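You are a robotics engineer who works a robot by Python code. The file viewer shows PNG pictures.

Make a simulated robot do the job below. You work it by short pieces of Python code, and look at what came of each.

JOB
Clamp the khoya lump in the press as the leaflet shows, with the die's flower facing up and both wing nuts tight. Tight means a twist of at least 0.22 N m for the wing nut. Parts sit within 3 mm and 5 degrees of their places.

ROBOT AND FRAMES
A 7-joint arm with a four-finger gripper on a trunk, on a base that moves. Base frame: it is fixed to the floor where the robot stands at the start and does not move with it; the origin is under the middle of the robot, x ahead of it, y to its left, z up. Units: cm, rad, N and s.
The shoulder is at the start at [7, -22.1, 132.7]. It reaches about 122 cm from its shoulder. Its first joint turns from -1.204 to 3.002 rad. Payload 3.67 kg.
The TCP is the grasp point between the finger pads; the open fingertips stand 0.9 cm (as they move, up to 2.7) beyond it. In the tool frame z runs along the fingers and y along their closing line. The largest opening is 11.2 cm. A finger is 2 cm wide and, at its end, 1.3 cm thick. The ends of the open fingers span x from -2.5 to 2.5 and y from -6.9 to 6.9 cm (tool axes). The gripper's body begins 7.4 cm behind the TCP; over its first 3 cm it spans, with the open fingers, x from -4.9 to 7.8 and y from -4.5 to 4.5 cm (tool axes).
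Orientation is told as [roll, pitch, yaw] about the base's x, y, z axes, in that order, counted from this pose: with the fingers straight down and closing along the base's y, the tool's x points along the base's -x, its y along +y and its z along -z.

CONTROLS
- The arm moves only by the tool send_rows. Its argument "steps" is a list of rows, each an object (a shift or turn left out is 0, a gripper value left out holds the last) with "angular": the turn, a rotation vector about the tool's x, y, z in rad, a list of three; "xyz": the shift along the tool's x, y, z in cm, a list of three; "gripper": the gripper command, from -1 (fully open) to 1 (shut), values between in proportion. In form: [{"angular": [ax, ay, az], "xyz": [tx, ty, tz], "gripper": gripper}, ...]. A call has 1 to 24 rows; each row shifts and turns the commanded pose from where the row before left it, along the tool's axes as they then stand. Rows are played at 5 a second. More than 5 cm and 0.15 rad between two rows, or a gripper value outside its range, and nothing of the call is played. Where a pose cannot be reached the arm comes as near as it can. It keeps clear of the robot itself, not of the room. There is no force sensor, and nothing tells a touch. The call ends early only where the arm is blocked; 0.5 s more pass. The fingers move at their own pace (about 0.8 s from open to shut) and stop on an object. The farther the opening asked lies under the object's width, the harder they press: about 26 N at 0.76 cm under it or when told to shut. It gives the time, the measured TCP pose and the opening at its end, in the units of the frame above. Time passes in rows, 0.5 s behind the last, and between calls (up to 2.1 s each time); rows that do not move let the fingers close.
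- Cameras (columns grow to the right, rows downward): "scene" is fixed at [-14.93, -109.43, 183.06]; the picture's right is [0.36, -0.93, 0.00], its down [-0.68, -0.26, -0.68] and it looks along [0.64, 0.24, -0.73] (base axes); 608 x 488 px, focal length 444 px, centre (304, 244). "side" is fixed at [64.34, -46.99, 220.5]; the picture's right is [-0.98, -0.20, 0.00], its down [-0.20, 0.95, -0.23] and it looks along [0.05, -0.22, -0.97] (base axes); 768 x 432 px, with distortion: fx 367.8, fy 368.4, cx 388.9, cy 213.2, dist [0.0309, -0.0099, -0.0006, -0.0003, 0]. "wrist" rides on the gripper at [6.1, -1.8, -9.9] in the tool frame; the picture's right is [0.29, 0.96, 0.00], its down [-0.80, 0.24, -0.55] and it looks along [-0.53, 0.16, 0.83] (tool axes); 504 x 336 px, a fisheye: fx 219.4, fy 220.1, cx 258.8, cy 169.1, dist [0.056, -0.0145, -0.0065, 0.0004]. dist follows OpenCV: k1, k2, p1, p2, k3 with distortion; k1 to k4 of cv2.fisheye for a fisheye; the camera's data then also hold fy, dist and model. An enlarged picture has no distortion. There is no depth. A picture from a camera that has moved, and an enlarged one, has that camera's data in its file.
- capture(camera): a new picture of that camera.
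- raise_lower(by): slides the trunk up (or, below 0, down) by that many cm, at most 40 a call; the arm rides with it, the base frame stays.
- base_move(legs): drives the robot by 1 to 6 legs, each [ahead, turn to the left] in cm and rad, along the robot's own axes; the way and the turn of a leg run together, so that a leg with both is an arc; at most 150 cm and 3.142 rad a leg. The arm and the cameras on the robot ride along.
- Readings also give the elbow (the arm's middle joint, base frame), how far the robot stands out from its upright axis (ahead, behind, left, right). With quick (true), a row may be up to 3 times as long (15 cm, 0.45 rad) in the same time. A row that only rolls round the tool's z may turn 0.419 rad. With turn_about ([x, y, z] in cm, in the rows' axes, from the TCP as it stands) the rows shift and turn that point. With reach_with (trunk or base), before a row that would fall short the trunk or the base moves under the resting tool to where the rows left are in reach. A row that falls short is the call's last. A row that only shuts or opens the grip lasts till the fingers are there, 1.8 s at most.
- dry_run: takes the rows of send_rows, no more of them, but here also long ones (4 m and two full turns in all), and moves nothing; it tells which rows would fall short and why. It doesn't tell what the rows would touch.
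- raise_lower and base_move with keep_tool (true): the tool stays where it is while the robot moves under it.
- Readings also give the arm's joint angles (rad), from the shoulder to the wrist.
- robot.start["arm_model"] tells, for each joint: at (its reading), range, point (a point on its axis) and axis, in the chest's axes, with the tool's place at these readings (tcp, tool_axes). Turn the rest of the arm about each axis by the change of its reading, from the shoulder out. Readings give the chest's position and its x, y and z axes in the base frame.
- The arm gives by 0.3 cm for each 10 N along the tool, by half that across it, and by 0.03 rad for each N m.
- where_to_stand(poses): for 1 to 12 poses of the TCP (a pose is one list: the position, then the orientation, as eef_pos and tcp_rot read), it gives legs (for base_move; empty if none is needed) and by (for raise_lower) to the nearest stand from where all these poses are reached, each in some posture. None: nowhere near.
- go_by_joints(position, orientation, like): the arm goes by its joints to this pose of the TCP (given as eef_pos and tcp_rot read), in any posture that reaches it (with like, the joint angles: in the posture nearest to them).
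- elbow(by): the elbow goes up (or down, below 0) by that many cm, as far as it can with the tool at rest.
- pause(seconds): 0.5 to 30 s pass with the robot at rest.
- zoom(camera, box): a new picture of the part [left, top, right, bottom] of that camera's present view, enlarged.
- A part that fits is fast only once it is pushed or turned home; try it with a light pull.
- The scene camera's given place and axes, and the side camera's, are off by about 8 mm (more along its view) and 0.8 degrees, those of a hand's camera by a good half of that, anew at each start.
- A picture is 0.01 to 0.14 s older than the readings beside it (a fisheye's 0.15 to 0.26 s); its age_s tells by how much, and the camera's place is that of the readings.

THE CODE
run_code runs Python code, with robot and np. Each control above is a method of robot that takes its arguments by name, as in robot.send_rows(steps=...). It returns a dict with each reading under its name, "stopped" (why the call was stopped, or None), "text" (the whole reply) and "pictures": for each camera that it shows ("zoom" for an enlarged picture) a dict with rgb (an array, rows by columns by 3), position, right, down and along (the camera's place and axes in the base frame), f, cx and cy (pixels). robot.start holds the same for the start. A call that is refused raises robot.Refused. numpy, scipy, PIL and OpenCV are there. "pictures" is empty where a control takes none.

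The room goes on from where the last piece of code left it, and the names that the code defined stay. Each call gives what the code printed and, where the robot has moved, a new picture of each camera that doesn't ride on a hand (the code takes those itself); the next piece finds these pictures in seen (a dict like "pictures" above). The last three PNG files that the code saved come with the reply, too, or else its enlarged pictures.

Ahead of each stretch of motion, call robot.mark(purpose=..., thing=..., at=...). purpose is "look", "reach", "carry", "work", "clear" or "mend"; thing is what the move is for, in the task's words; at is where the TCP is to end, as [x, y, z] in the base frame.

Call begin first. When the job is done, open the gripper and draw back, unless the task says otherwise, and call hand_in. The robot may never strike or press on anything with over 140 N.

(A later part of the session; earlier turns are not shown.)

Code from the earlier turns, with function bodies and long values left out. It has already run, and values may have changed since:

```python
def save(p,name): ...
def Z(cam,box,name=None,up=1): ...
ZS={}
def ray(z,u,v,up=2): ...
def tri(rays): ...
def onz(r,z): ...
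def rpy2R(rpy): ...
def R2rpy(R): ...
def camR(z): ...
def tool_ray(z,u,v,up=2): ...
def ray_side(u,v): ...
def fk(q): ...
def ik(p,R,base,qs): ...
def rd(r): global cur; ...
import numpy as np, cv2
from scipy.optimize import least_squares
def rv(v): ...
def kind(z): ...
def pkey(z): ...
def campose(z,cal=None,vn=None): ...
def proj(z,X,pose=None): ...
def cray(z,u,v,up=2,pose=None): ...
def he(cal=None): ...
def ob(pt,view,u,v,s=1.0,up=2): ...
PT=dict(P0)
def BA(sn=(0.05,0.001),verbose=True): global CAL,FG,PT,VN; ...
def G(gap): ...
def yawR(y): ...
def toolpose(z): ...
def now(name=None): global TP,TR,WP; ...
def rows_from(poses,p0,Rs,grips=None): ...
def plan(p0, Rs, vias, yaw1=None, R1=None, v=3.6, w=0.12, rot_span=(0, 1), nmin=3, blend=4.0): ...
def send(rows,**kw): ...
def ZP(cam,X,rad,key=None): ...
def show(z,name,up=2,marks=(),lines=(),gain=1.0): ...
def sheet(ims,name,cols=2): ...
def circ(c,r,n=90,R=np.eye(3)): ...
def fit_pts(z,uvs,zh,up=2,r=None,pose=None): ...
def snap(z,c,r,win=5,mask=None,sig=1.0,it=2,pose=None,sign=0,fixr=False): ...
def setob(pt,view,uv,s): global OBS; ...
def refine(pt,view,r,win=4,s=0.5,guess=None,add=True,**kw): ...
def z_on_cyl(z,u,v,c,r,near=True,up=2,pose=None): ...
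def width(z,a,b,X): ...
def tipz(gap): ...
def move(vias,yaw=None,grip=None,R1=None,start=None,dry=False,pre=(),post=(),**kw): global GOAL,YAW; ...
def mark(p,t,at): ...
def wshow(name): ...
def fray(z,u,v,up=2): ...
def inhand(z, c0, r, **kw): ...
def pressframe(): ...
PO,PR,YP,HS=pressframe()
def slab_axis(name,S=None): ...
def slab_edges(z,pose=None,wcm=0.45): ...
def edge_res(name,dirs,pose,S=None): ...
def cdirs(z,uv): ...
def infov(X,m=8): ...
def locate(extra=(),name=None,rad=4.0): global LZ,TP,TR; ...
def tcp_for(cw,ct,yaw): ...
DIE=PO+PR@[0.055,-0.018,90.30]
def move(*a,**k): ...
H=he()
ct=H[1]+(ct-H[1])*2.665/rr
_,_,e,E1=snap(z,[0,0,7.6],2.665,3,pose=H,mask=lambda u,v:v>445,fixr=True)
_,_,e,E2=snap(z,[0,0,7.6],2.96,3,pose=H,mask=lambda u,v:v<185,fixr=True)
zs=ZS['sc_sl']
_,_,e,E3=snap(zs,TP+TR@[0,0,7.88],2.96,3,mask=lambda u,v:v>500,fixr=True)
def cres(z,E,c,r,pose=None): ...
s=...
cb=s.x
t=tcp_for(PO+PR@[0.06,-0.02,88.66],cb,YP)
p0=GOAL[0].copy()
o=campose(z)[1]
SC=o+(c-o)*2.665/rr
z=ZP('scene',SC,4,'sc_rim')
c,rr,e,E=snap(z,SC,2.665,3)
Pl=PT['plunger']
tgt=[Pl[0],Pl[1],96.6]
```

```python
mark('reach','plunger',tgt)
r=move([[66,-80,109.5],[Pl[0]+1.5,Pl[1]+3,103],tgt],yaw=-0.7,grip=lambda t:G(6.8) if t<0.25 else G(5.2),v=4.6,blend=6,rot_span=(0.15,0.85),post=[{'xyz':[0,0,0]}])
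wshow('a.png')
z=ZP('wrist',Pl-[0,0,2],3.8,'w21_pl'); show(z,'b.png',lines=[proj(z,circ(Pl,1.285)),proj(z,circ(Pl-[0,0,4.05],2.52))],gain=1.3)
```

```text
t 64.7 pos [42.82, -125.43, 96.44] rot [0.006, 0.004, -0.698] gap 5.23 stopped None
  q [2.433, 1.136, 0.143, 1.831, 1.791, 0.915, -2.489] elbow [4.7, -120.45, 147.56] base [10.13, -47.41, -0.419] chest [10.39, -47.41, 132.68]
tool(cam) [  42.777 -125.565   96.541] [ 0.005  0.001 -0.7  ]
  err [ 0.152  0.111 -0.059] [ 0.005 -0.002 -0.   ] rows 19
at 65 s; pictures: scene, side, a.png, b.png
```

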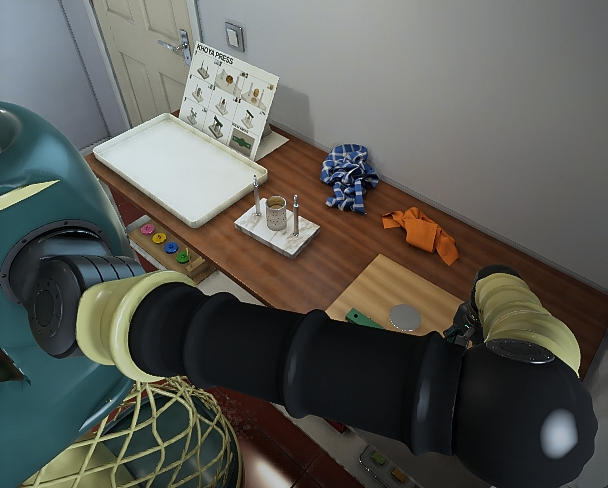

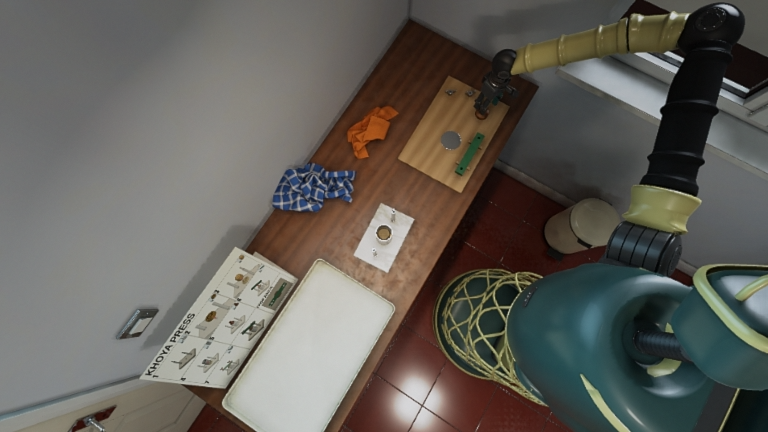

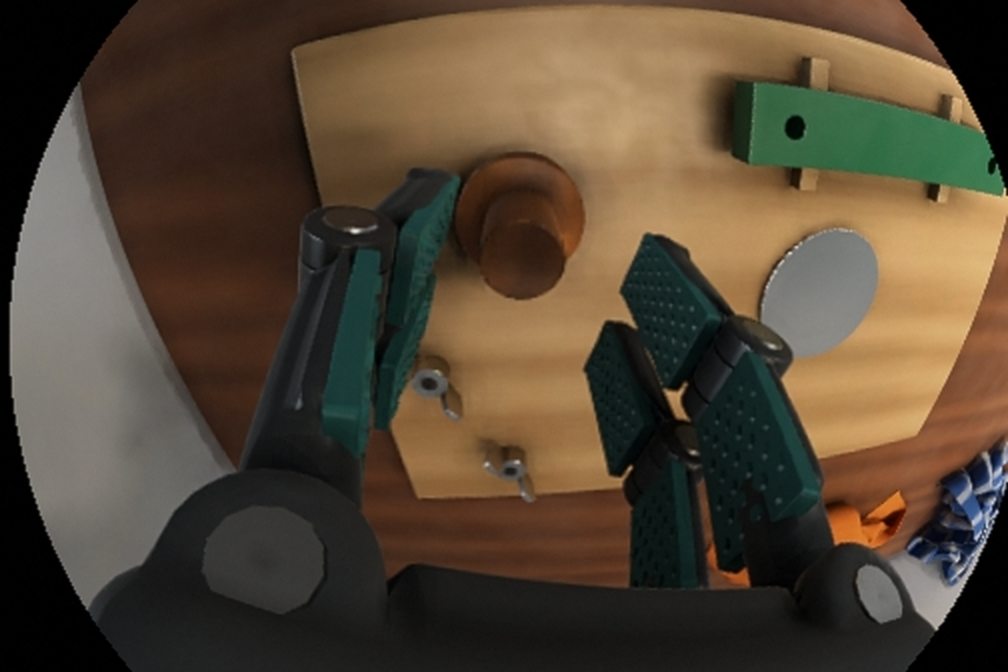

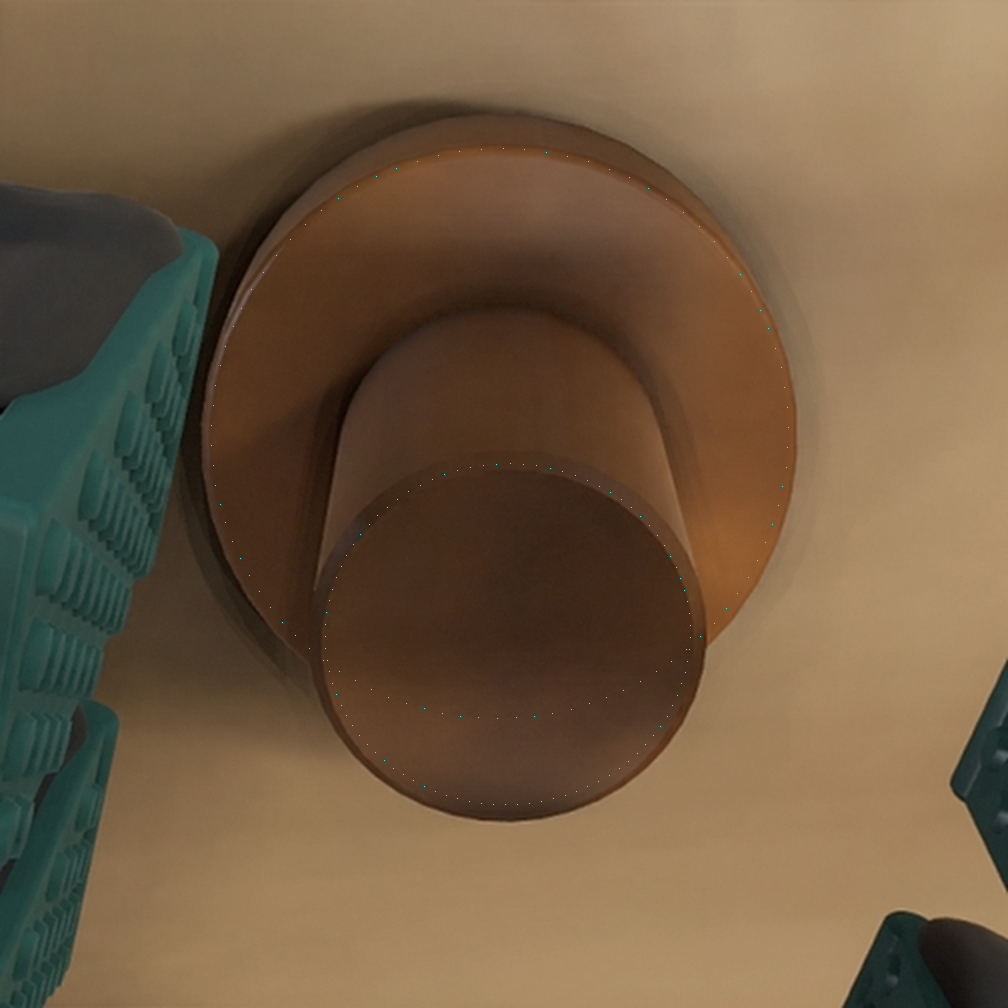

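```python
c,rr,e=fit_pts(z,[(508,470),(322,640),(695,640),(510,817)],Pl[2]); o=campose(z)[1]; Pc=o+(c-o)*1.285/rr; print(c,rr,Pc)
ims=[]
for k in ['nut1','nut2']:
    zz=ZP('wrist',PT[k],3.0,'w21_'+k); ims.append(show(zz,None,2,marks=[proj(zz,PT[k])],gain=1.3))
sheet(ims,'c.png')
zz=ZP('wrist',PT['holeB'],3.0,'w21_holeB')
tgt=[c[0],c[1],Pl[2]+0.68]; mark('reach','plunger',tgt)
r=move([tgt],v=1.5,start=(TP,GOAL[1]),post=[{'xyz':[0,0,0]}])
z=ZP('wrist',Pl-[0,0,2],3.8,'w22_pl'); show(z,'b.png',lines=[proj(z,circ([0,0,0.68],1.285),he())],gain=1.3)
```

```text
[  42.694 -125.701   92.529] 1.31612927382468 [  42.569 -125.653   92.834]
t 66.0 pos [42.58, -125.64, 93.14] rot [0.004, 0.004, -0.698] gap 5.23 stopped None
  q [2.349, 1.129, 0.166, 1.812, 1.775, 0.86, -2.482] elbow [5.83, -121.15, 146.15] base [10.13, -47.41, -0.419] chest [10.4, -47.42, 132.68]
tool(cam) [  42.509 -125.716   93.07 ] [ 0.004  0.003 -0.7  ]
  err [-0.185 -0.015 -0.139] [ 0.005 -0.001 -0.   ] rows 5
at 66 s; pictures: scene, side, b.png
```

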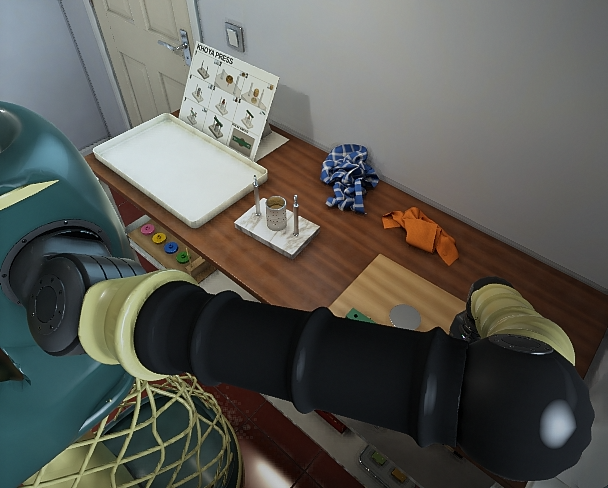

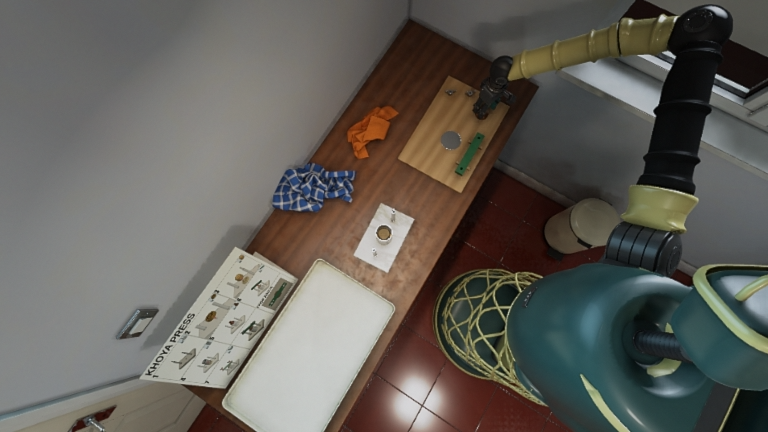

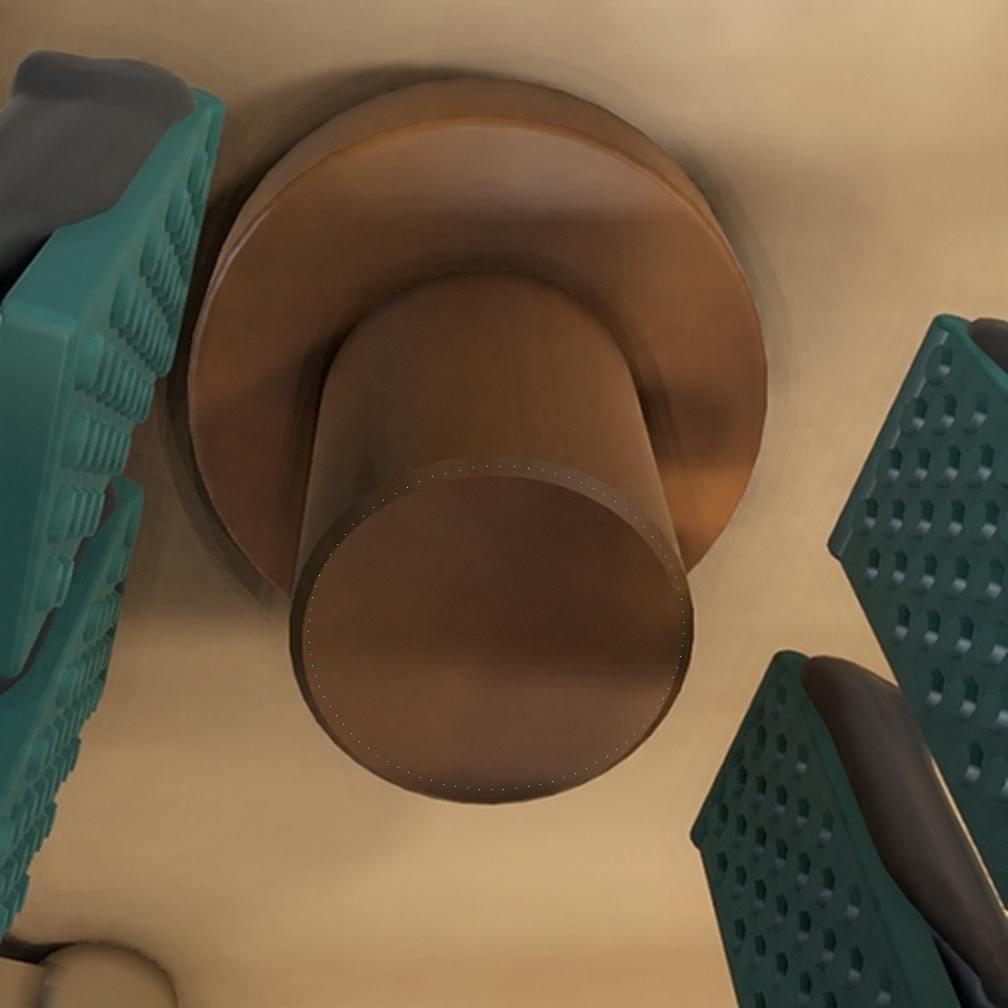

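```python
mark('reach','plunger',TP)
r=send([{'gripper':G(1.6)}])
if 2.3<r['finger_gap']<2.9:
    t=np.r_[SC[:2],104.0]
    mark('carry','plunger',t)
    r=move([[TP[0],TP[1],100],[65,-83,113],[t[0],t[1],113],t],yaw=YP,v=4.7,blend=5,rot_span=(0.1,0.75))
    locate(); wshow('a.png')
    z=ZP('wrist',TP+[0,0,-4],4.2,'w23_pl'); show(z,'b.png',lines=[proj(z,circ([0,0,0.5],1.30),he()),proj(z,circ([0,0,4.55],2.57),he()),proj(z,circ(SC,2.665))],gain=1.3)
    z=ZP('scene',SC+[0,0,1.5],5.5,'sc_pl'); show(z,'c.png',lines=[proj(z,circ(TP+TR@[0,0,5.95],2.57)),proj(z,circ(SC,2.665))],gain=1.3)
```

```text
t 66.5 pos [42.6, -125.67, 93.17] rot [0.004, -0.004, -0.698] gap 2.58 stopped None
  q [2.351, 1.129, 0.164, 1.812, 1.77, 0.859, -2.478] elbow [5.83, -121.15, 146.15] base [10.13, -47.41, -0.419] chest [10.37, -47.4, 132.69]
t 71.3 pos [70.69, -69.39, 103.97] rot [-0.004, -0.002, -0.27] gap 2.58 stopped None
  q [2.135, 0.187, 0.761, 1.92, 2.007, 0.812, -1.969] elbow [45.66, -95.55, 158.04] base [10.13, -47.41, -0.419] chest [10.32, -47.37, 132.75]
tool(cam) [ 70.777 -69.523 103.822] [-0.002  0.001 -0.273]
  err [ 0.066 -0.11  -0.178] [-0.002  0.001 -0.   ] rows 22
locate {'f': (107, 0.0), 'b': (60, -0.0), 'a': (45, -0.003), 'k': (14, -0.0)} corr [ 0.05  -0.03   0.123] [-0.543 -1.287 -1.077]
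  TP [ 70.84  -69.566 103.954] rpy [-0.002 -0.001 -0.274] in press [  0.164  -0.074 103.954]
at 71 s; pictures: scene, side, a.png, b.png, c.png
```

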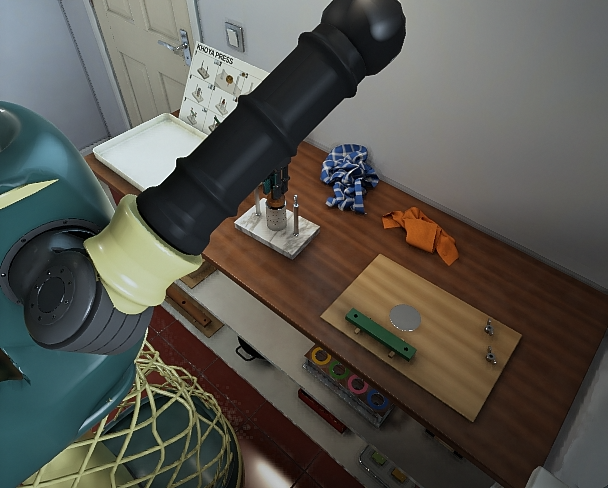

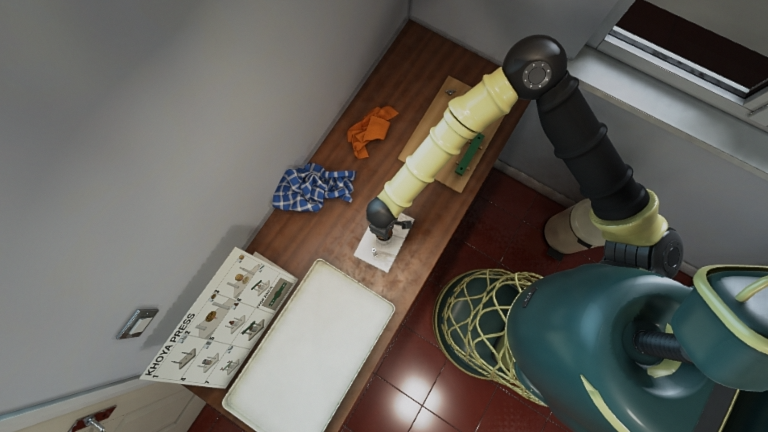

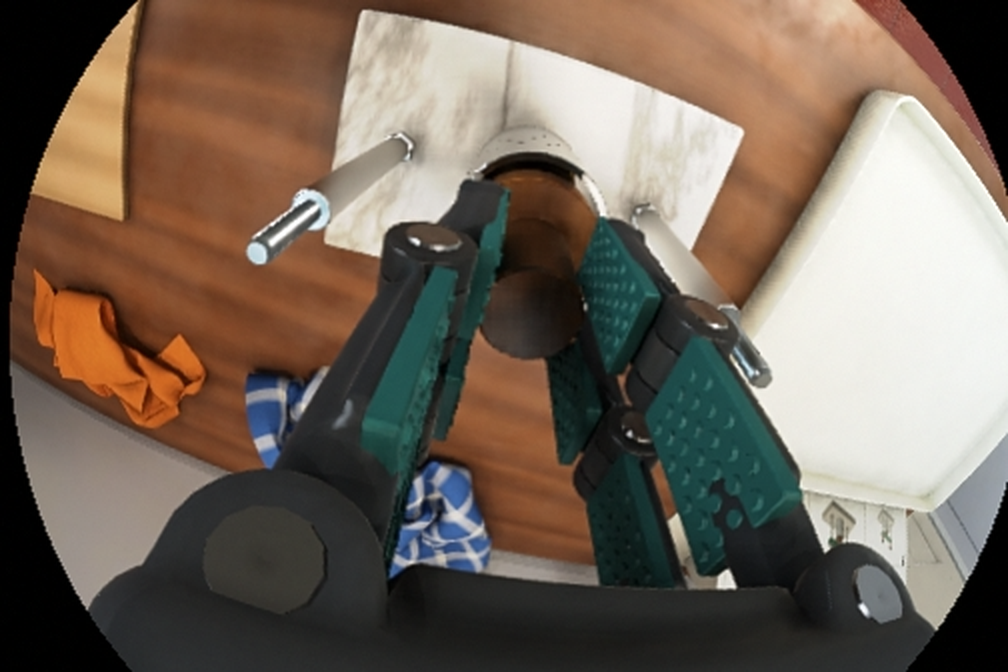

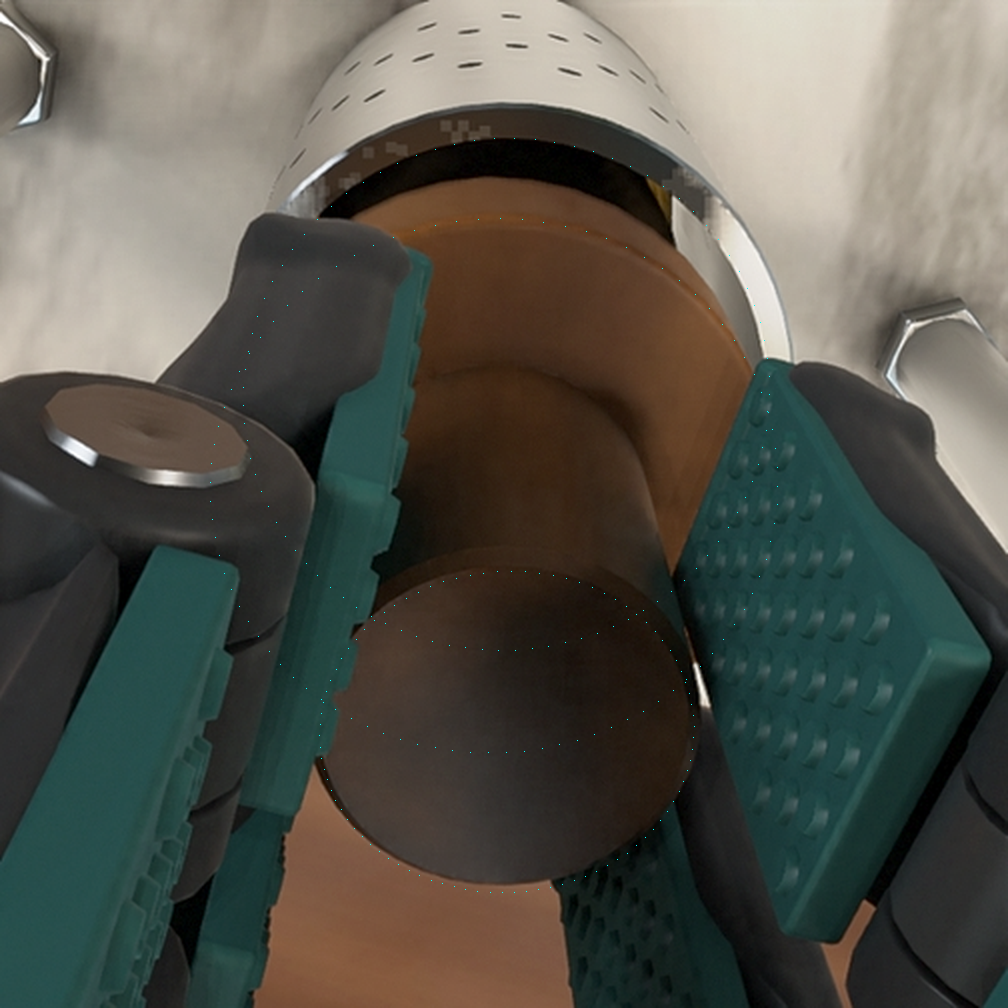

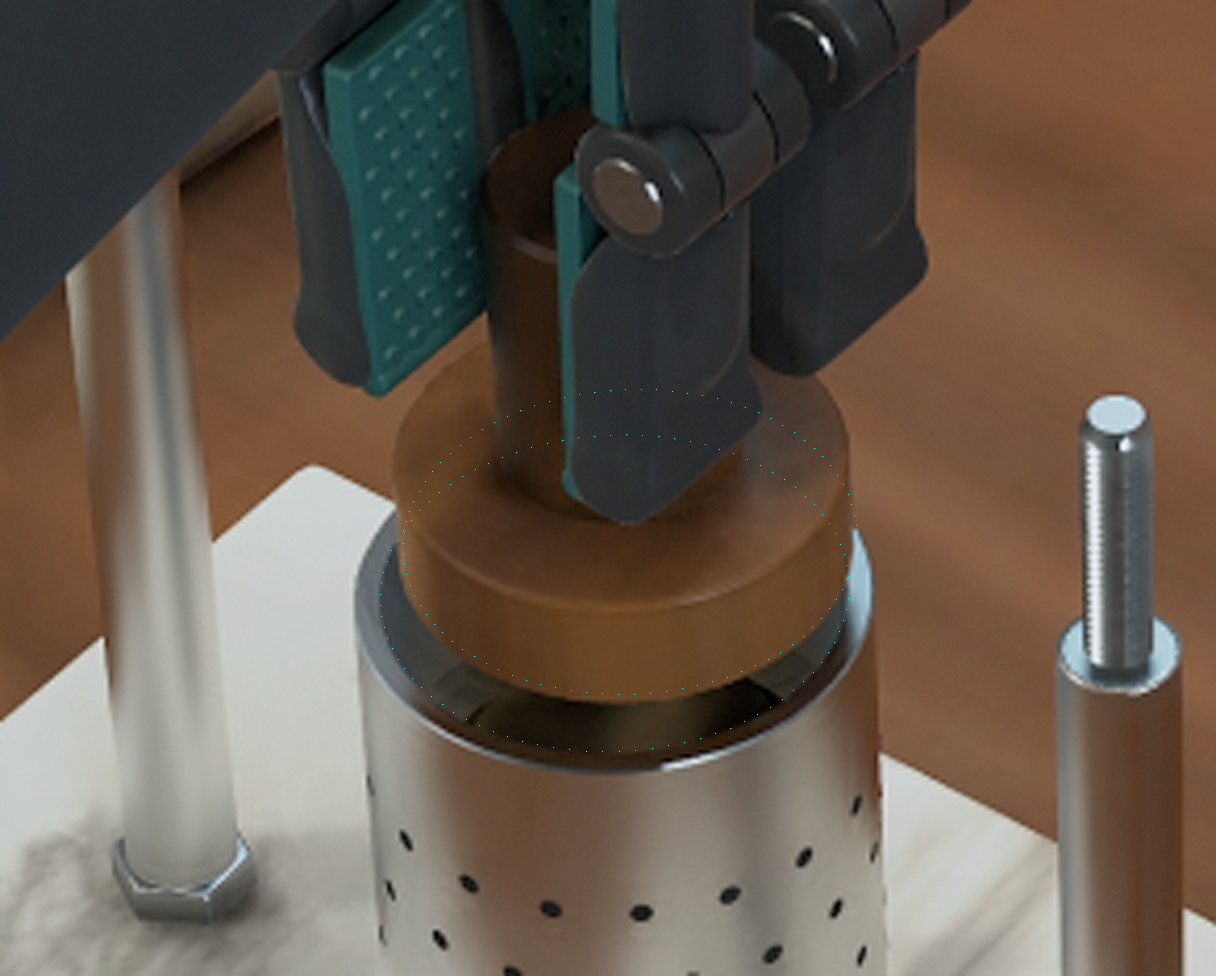

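```python
H=he(); z=ZS['w23_pl']; zs=ZS['sc_pl']
c0=fit_pts(z,[(500,177),(400,195),(620,210),(670,243)],5.95,r=2.57,pose=H)[0]
_,_,e,E1=snap(z,c0,2.57,3,pose=H,mask=lambda u,v:v<243 and 370<u<668,fixr=True); print(e,c0)
_,_,e,E3=snap(zs,TP+TR@[0,0,6.08],2.57,3,mask=lambda u,v:v>640,fixr=True); print(e)
s=least_squares(lambda c:np.r_[cres(z,E1,c,2.57,H),cres(zs,E3,TP+TR@c,2.57)*0.5],[0,0,6],loss='soft_l1',f_scale=0.01)
cb=s.x; print('bottom in tool',cb,np.abs(s.fun).mean(),'in press',PR.T@(TP+TR@cb-PO))
c,rr,e,E=snap(z,SC,2.665,3,mask=lambda u,v:(v<180 and 380<u<640) or (u>715 and v<350),fixr=True); print('rim',PR.T@(c-PO),e)
ims=[]
for k in 'AB':
    ZP('wrist',PT['post%s_top'%k],1.2,'w23_'+k); ims.append(refine('post%s_top'%k,'w23_'+k,0.292,10,sign=-1 if k=='B' else 0,it=3,add=False))
    ims.append(show(ZS['w23_'+k],None,0.6,marks=[proj(ZS['w23_'+k],PT['post%s_top'%k])]))
sheet(ims,'c.png',4)
```

```text
0.004109292619380208 [ 0.025 -0.009  5.95 ]
0.007974338571287426
bottom in tool [0.004 0.022 6.078] 0.0064366891880045405 in press [ 0.163 -0.064 97.876]
rim [ 0.008  0.    97.278] 0.0020096106894885537
postA_top w23_A [ 72.685 -62.566 103.684] r 0.295 e 0.002 [456.042 498.898] 100
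postB_top w23_B [ 68.822 -76.38  103.685] r 0.295 e 0.002 [552.663 550.187] 120
at 71 s; pictures: c.png
```

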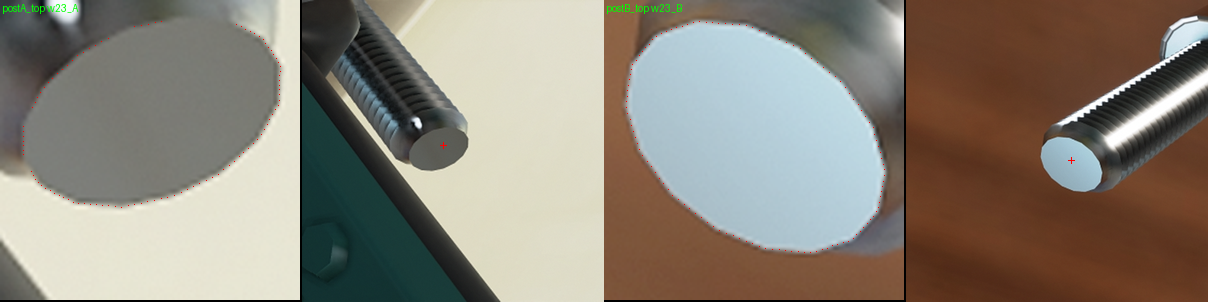

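```python
SC=PO+PR@[0.0,0.015,97.28]
d=(SC+[0,0,0.22])-(TP+TR@cb); t=TP+d; print(d)
mark('carry','plunger',t)
r=move([t],R1=TR,v=0.3,nmin=2)
locate(); print('bottom in press',PR.T@(TP+TR@cb-PO))
z=ZP('wrist',TP+[0,0,-4],4.2,'w24_pl'); show(z,'b.png',lines=[proj(z,circ(cb,2.57),he()),proj(z,circ(SC,2.665))],gain=1.3)
c,rr,e,E=snap(z,SC,2.665,3,mask=lambda u,v:(v<200 and 380<u<640) or (u>715 and v<350),fixr=True); print('rim',PR.T@(c-PO),e)
z=ZP('scene',SC+[0,0,1.5],5.5,'sc_pl2'); show(z,'c.png',lines=[proj(z,circ(TP+TR@cb,2.57)),proj(z,circ(SC,2.665))],gain=1.3)
```

```text
[-0.136  0.12  -0.376]
t 72.2 pos [70.62, -69.27, 103.67] rot [-0.004, 0.0, -0.27] gap 2.58 stopped None
  q [2.131, 0.183, 0.759, 1.923, 2.0, 0.806, -1.96] elbow [46.06, -95.31, 158.02] base [10.13, -47.41, -0.419] chest [10.31, -47.37, 132.75]
tool(cam) [ 70.634 -69.442 103.489] [-0.004 -0.003 -0.274]
  err [-0.07   0.004 -0.089] [-0.003 -0.001 -0.   ] rows 4
locate {'f': (108, 0.003), 'b': (60, -0.002), 'a': (45, -0.0), 'k': (15, 0.003)} corr [-0.006  0.035  0.08 ] [ 1.683  0.395 -0.692]
  TP [ 70.624 -69.395 103.567] rpy [-0.003 -0.002 -0.274] in press [ -0.09    0.032 103.567]
bottom in press [-0.083  0.038 97.489]
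rim [-0.011  0.003 97.28 ] 0.00882516480826976
at 72 s; pictures: scene, side, b.png, c.png
```

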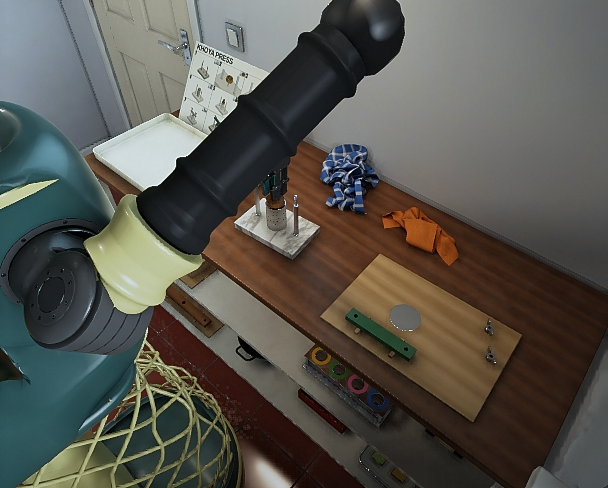

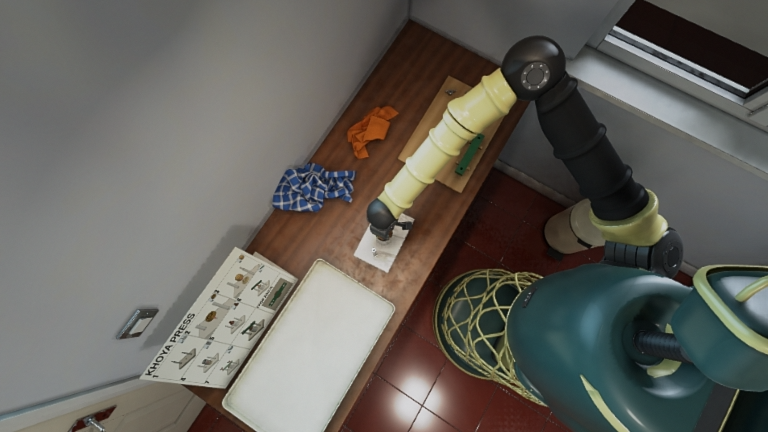

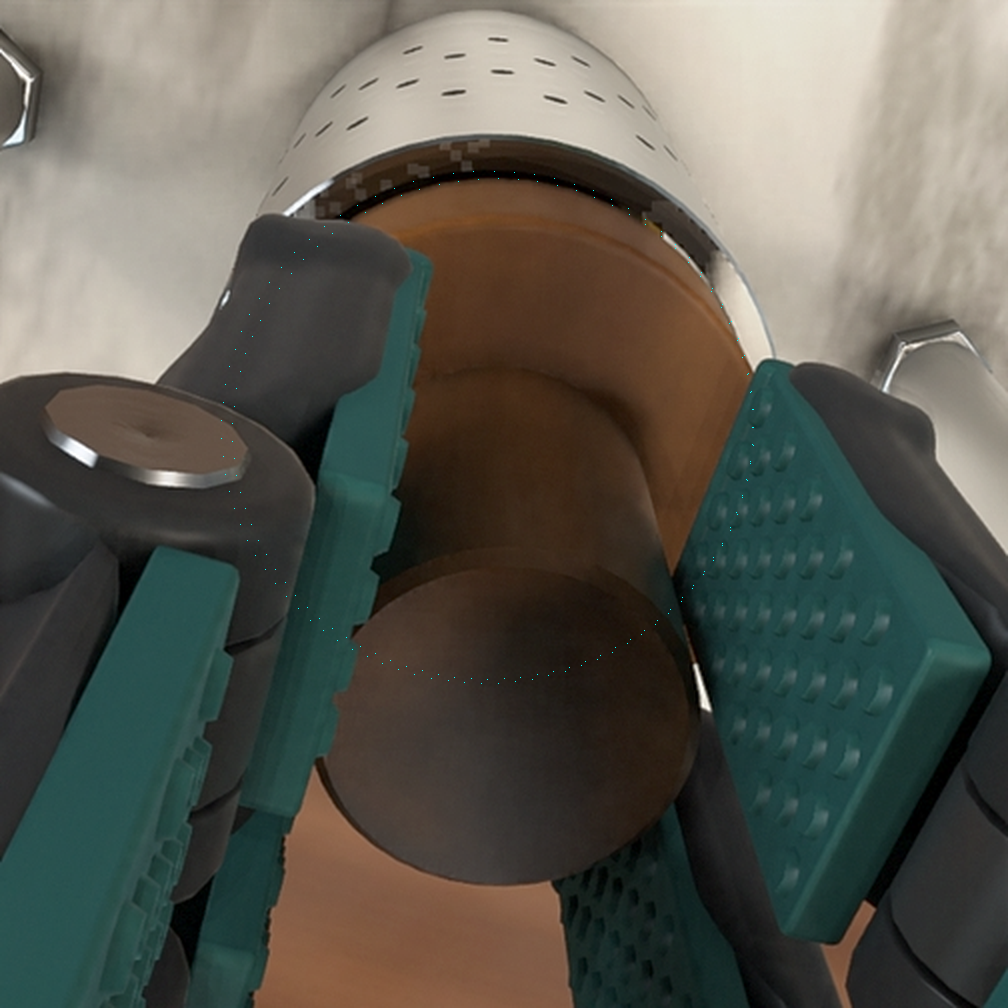

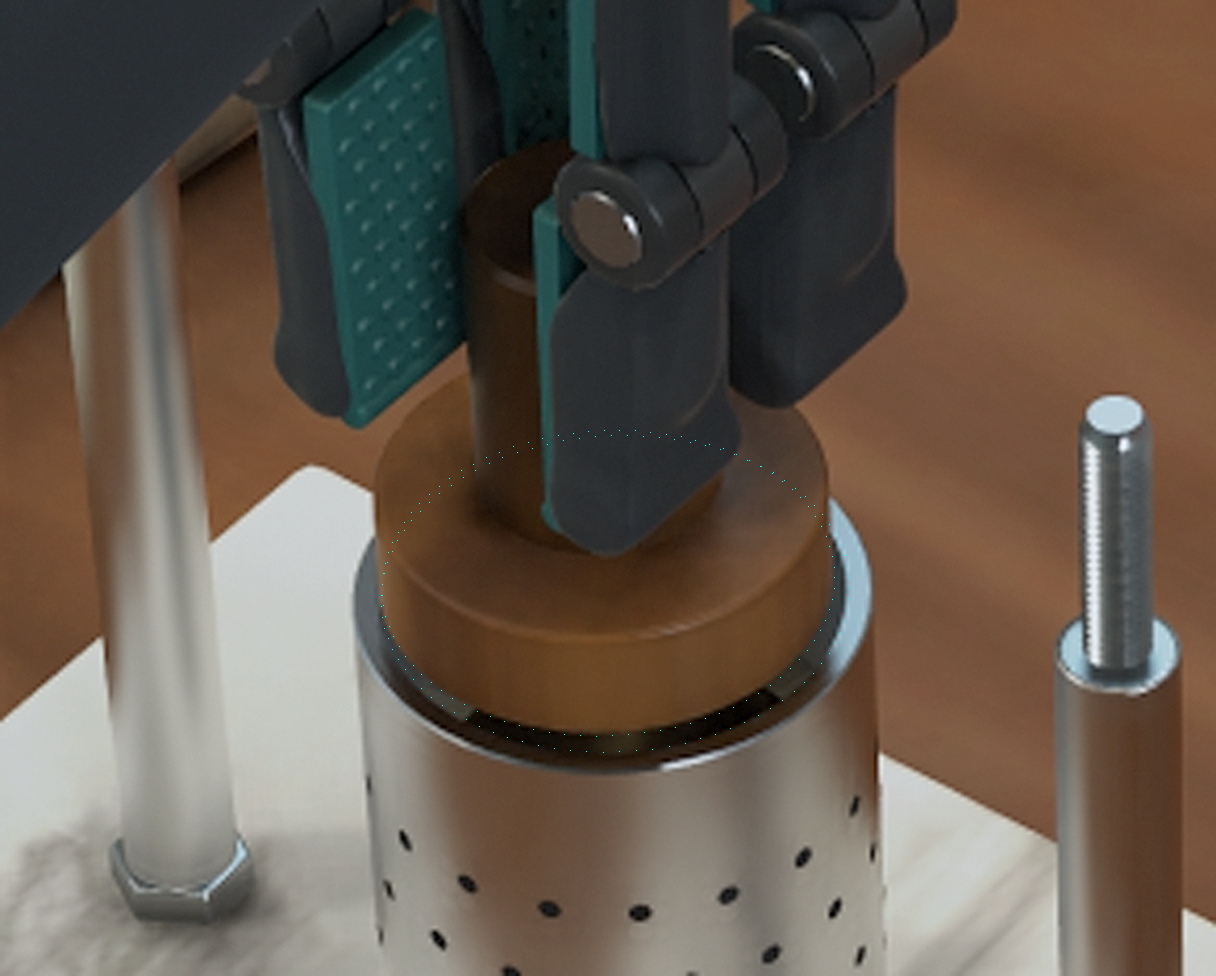

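```python
d=PR@[0.05,-0.02,0]; zb=(TP+TR@cb)[2]
t=TP+d+[0,0,94.66-zb]
mark('carry','plunger',t)
r=move([TP+d+[0,0,-0.1],t],R1=TR,v=0.55,blend=0.05)
locate(); print('bottom in press',PR.T@(TP+TR@cb-PO))
z=ZP('wrist',TP+[0,0,-3],4.2,'w25_pl'); show(z,'b.png',lines=[proj(z,circ([0,0,0.55],1.3),he()),proj(z,circ(SC,2.665))],gain=1.3)
z=ZP('scene',SC+[0,0,-1.5],7,'sc_pl3'); show(z,'c.png',lines=[proj(z,circ(SC,2.665))],gain=1.3)
```

```text
t 74.5 pos [70.55, -69.22, 100.86] rot [-0.004, -0.002, -0.272] gap 2.58 stopped None
  q [2.103, 0.162, 0.733, 1.915, 1.972, 0.77, -1.941] elbow [47.22, -94.44, 156.48] base [10.13, -47.41, -0.419] chest [10.35, -47.29, 132.64]
tool(cam) [ 70.75  -69.322 100.966] [-0.001 -0.005 -0.272]
  err [0.082 0.105 0.228] [ 0.001 -0.003  0.002] rows 11
locate {'f': (106, 0.003), 'b': (63, -0.002), 'a': (46, -0.004), 'k': (16, 0.003)} corr [-0.103 -0.041 -0.074] [ 0.458  1.789 -1.623]
  TP [ 70.629 -69.369 100.88 ] rpy [-0.001 -0.003 -0.274] in press [ -0.092   0.058 100.88 ]
bottom in press [-0.08   0.072 94.802]
at 75 s; pictures: scene, side, b.png, c.png
```

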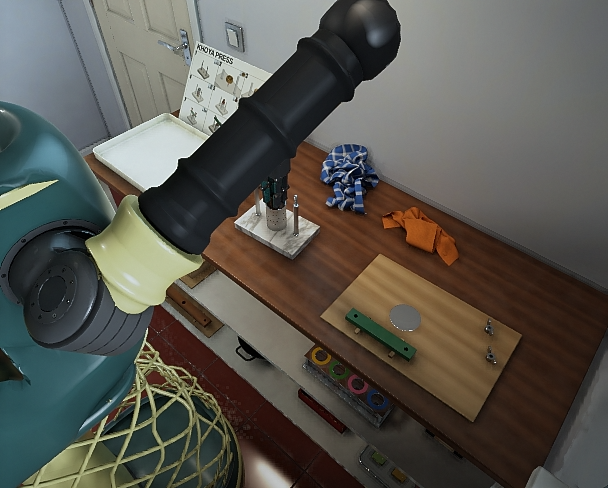

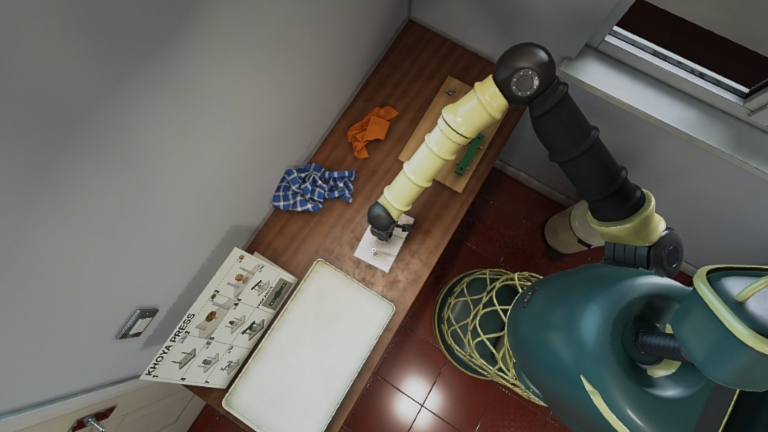

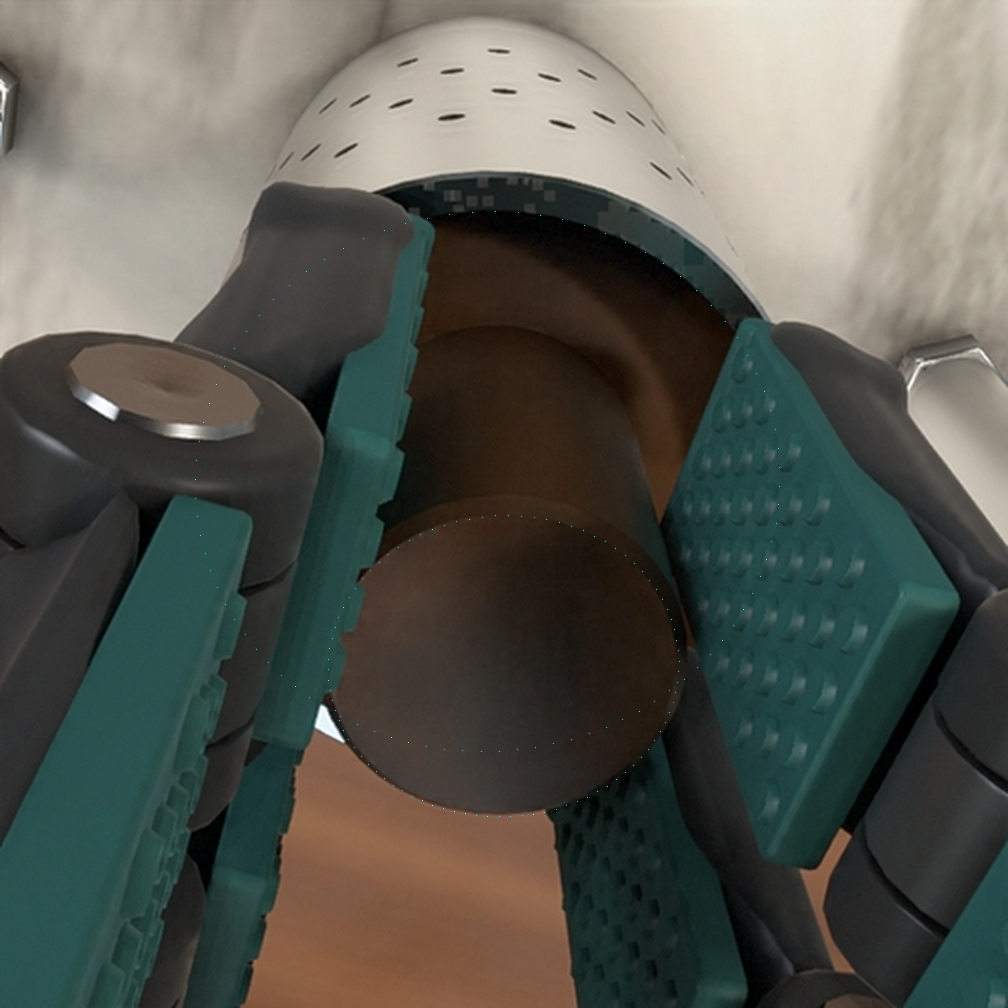

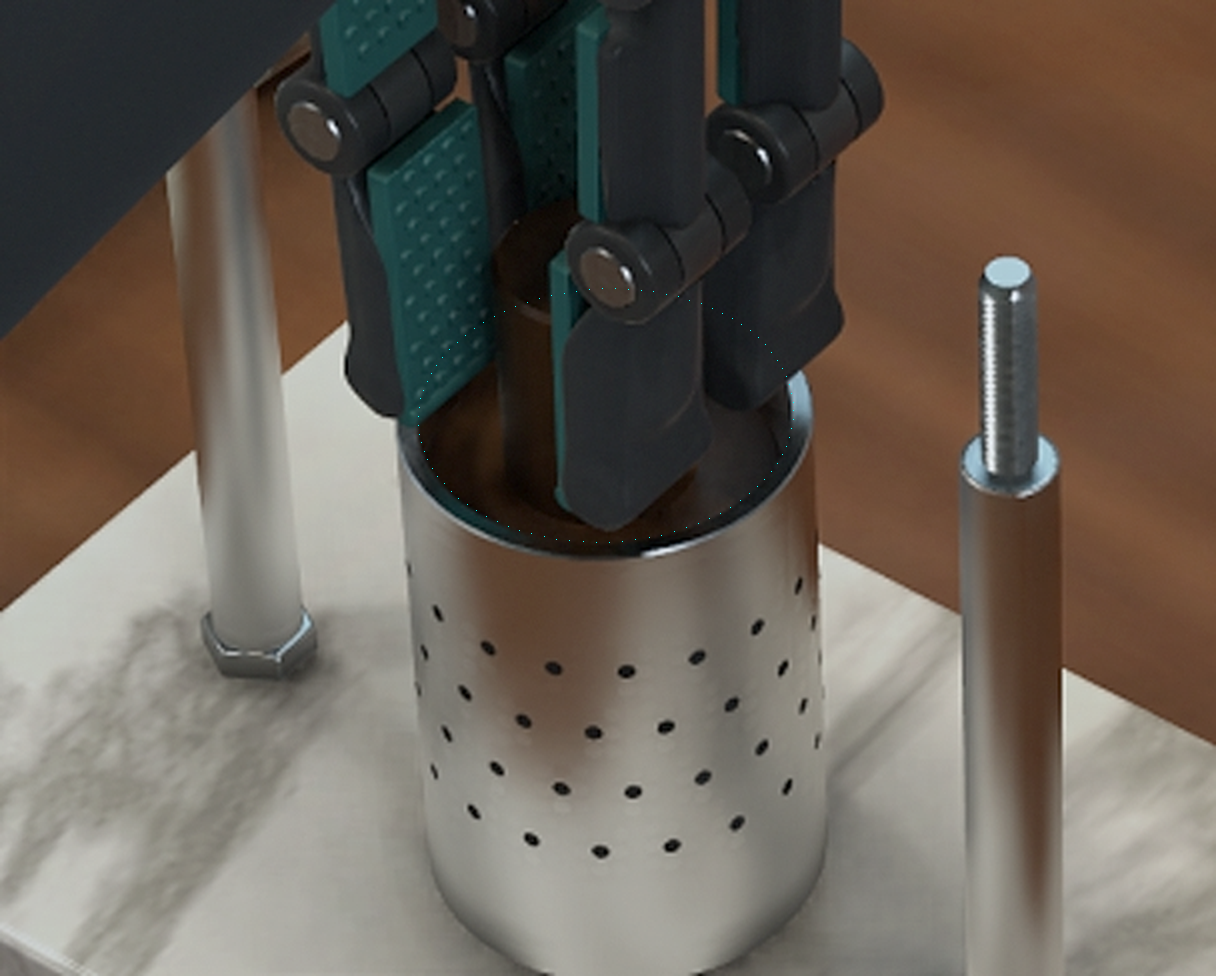

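```python
p0=GOAL[0].copy(); YB=YP-np.pi/2
mark('clear','plunger',[PO[0],PO[1],108])
r=move([[p0[0],p0[1],108]],start=GOAL,yaw=YB,pre=[{'gripper':G(4.6)},{'xyz':[0,0,0]}][:1],v=4.0,w=0.147,rot_span=(0.22,1))
locate(name='b.png'); wshow('a.png')
ims=[]
for k in 'AB':
    zz=ZP('wrist',PT['post%s_top'%k],1.5,'w26_'+k); ims.append(show(zz,None,1,marks=[proj(zz,PT['post%s_top'%k])]))
zz=ZP('scene',PO+[0,0,98],9); ims.append(show(zz,None,1,gain=1.3))
sheet(ims,'c.png',3)
```

```text
t 79.2 pos [70.66, -69.45, 107.95] rot [0.003, 0.0, -1.838] gap 4.58 stopped None
  q [2.353, 0.005, 0.569, 1.934, 2.424, 0.632, -0.691] elbow [43.98, -84.65, 167.15] base [10.13, -47.41, -0.419] chest [10.38, -47.41, 132.83]
tool(cam) [ 70.582 -69.326 107.898] [ 0.004 -0.002 -1.841]
  err [-0.085  0.102 -0.102] [-0.003 -0.003  0.002] rows 20
locate {'b': (42, 0.001), 'f': (72, 0.0), 'a': (62, 0.001), 'k': (103, -0.0)} corr [ 0.046 -0.046 -0.051] [-0.503 -0.512  0.194]
  TP [ 70.635 -69.377 107.85 ] rpy [ 0.005 -0.002 -1.841] in press [ -0.085   0.052 107.85 ]
at 79 s; pictures: scene, side, b.png, a.png, c.png
```

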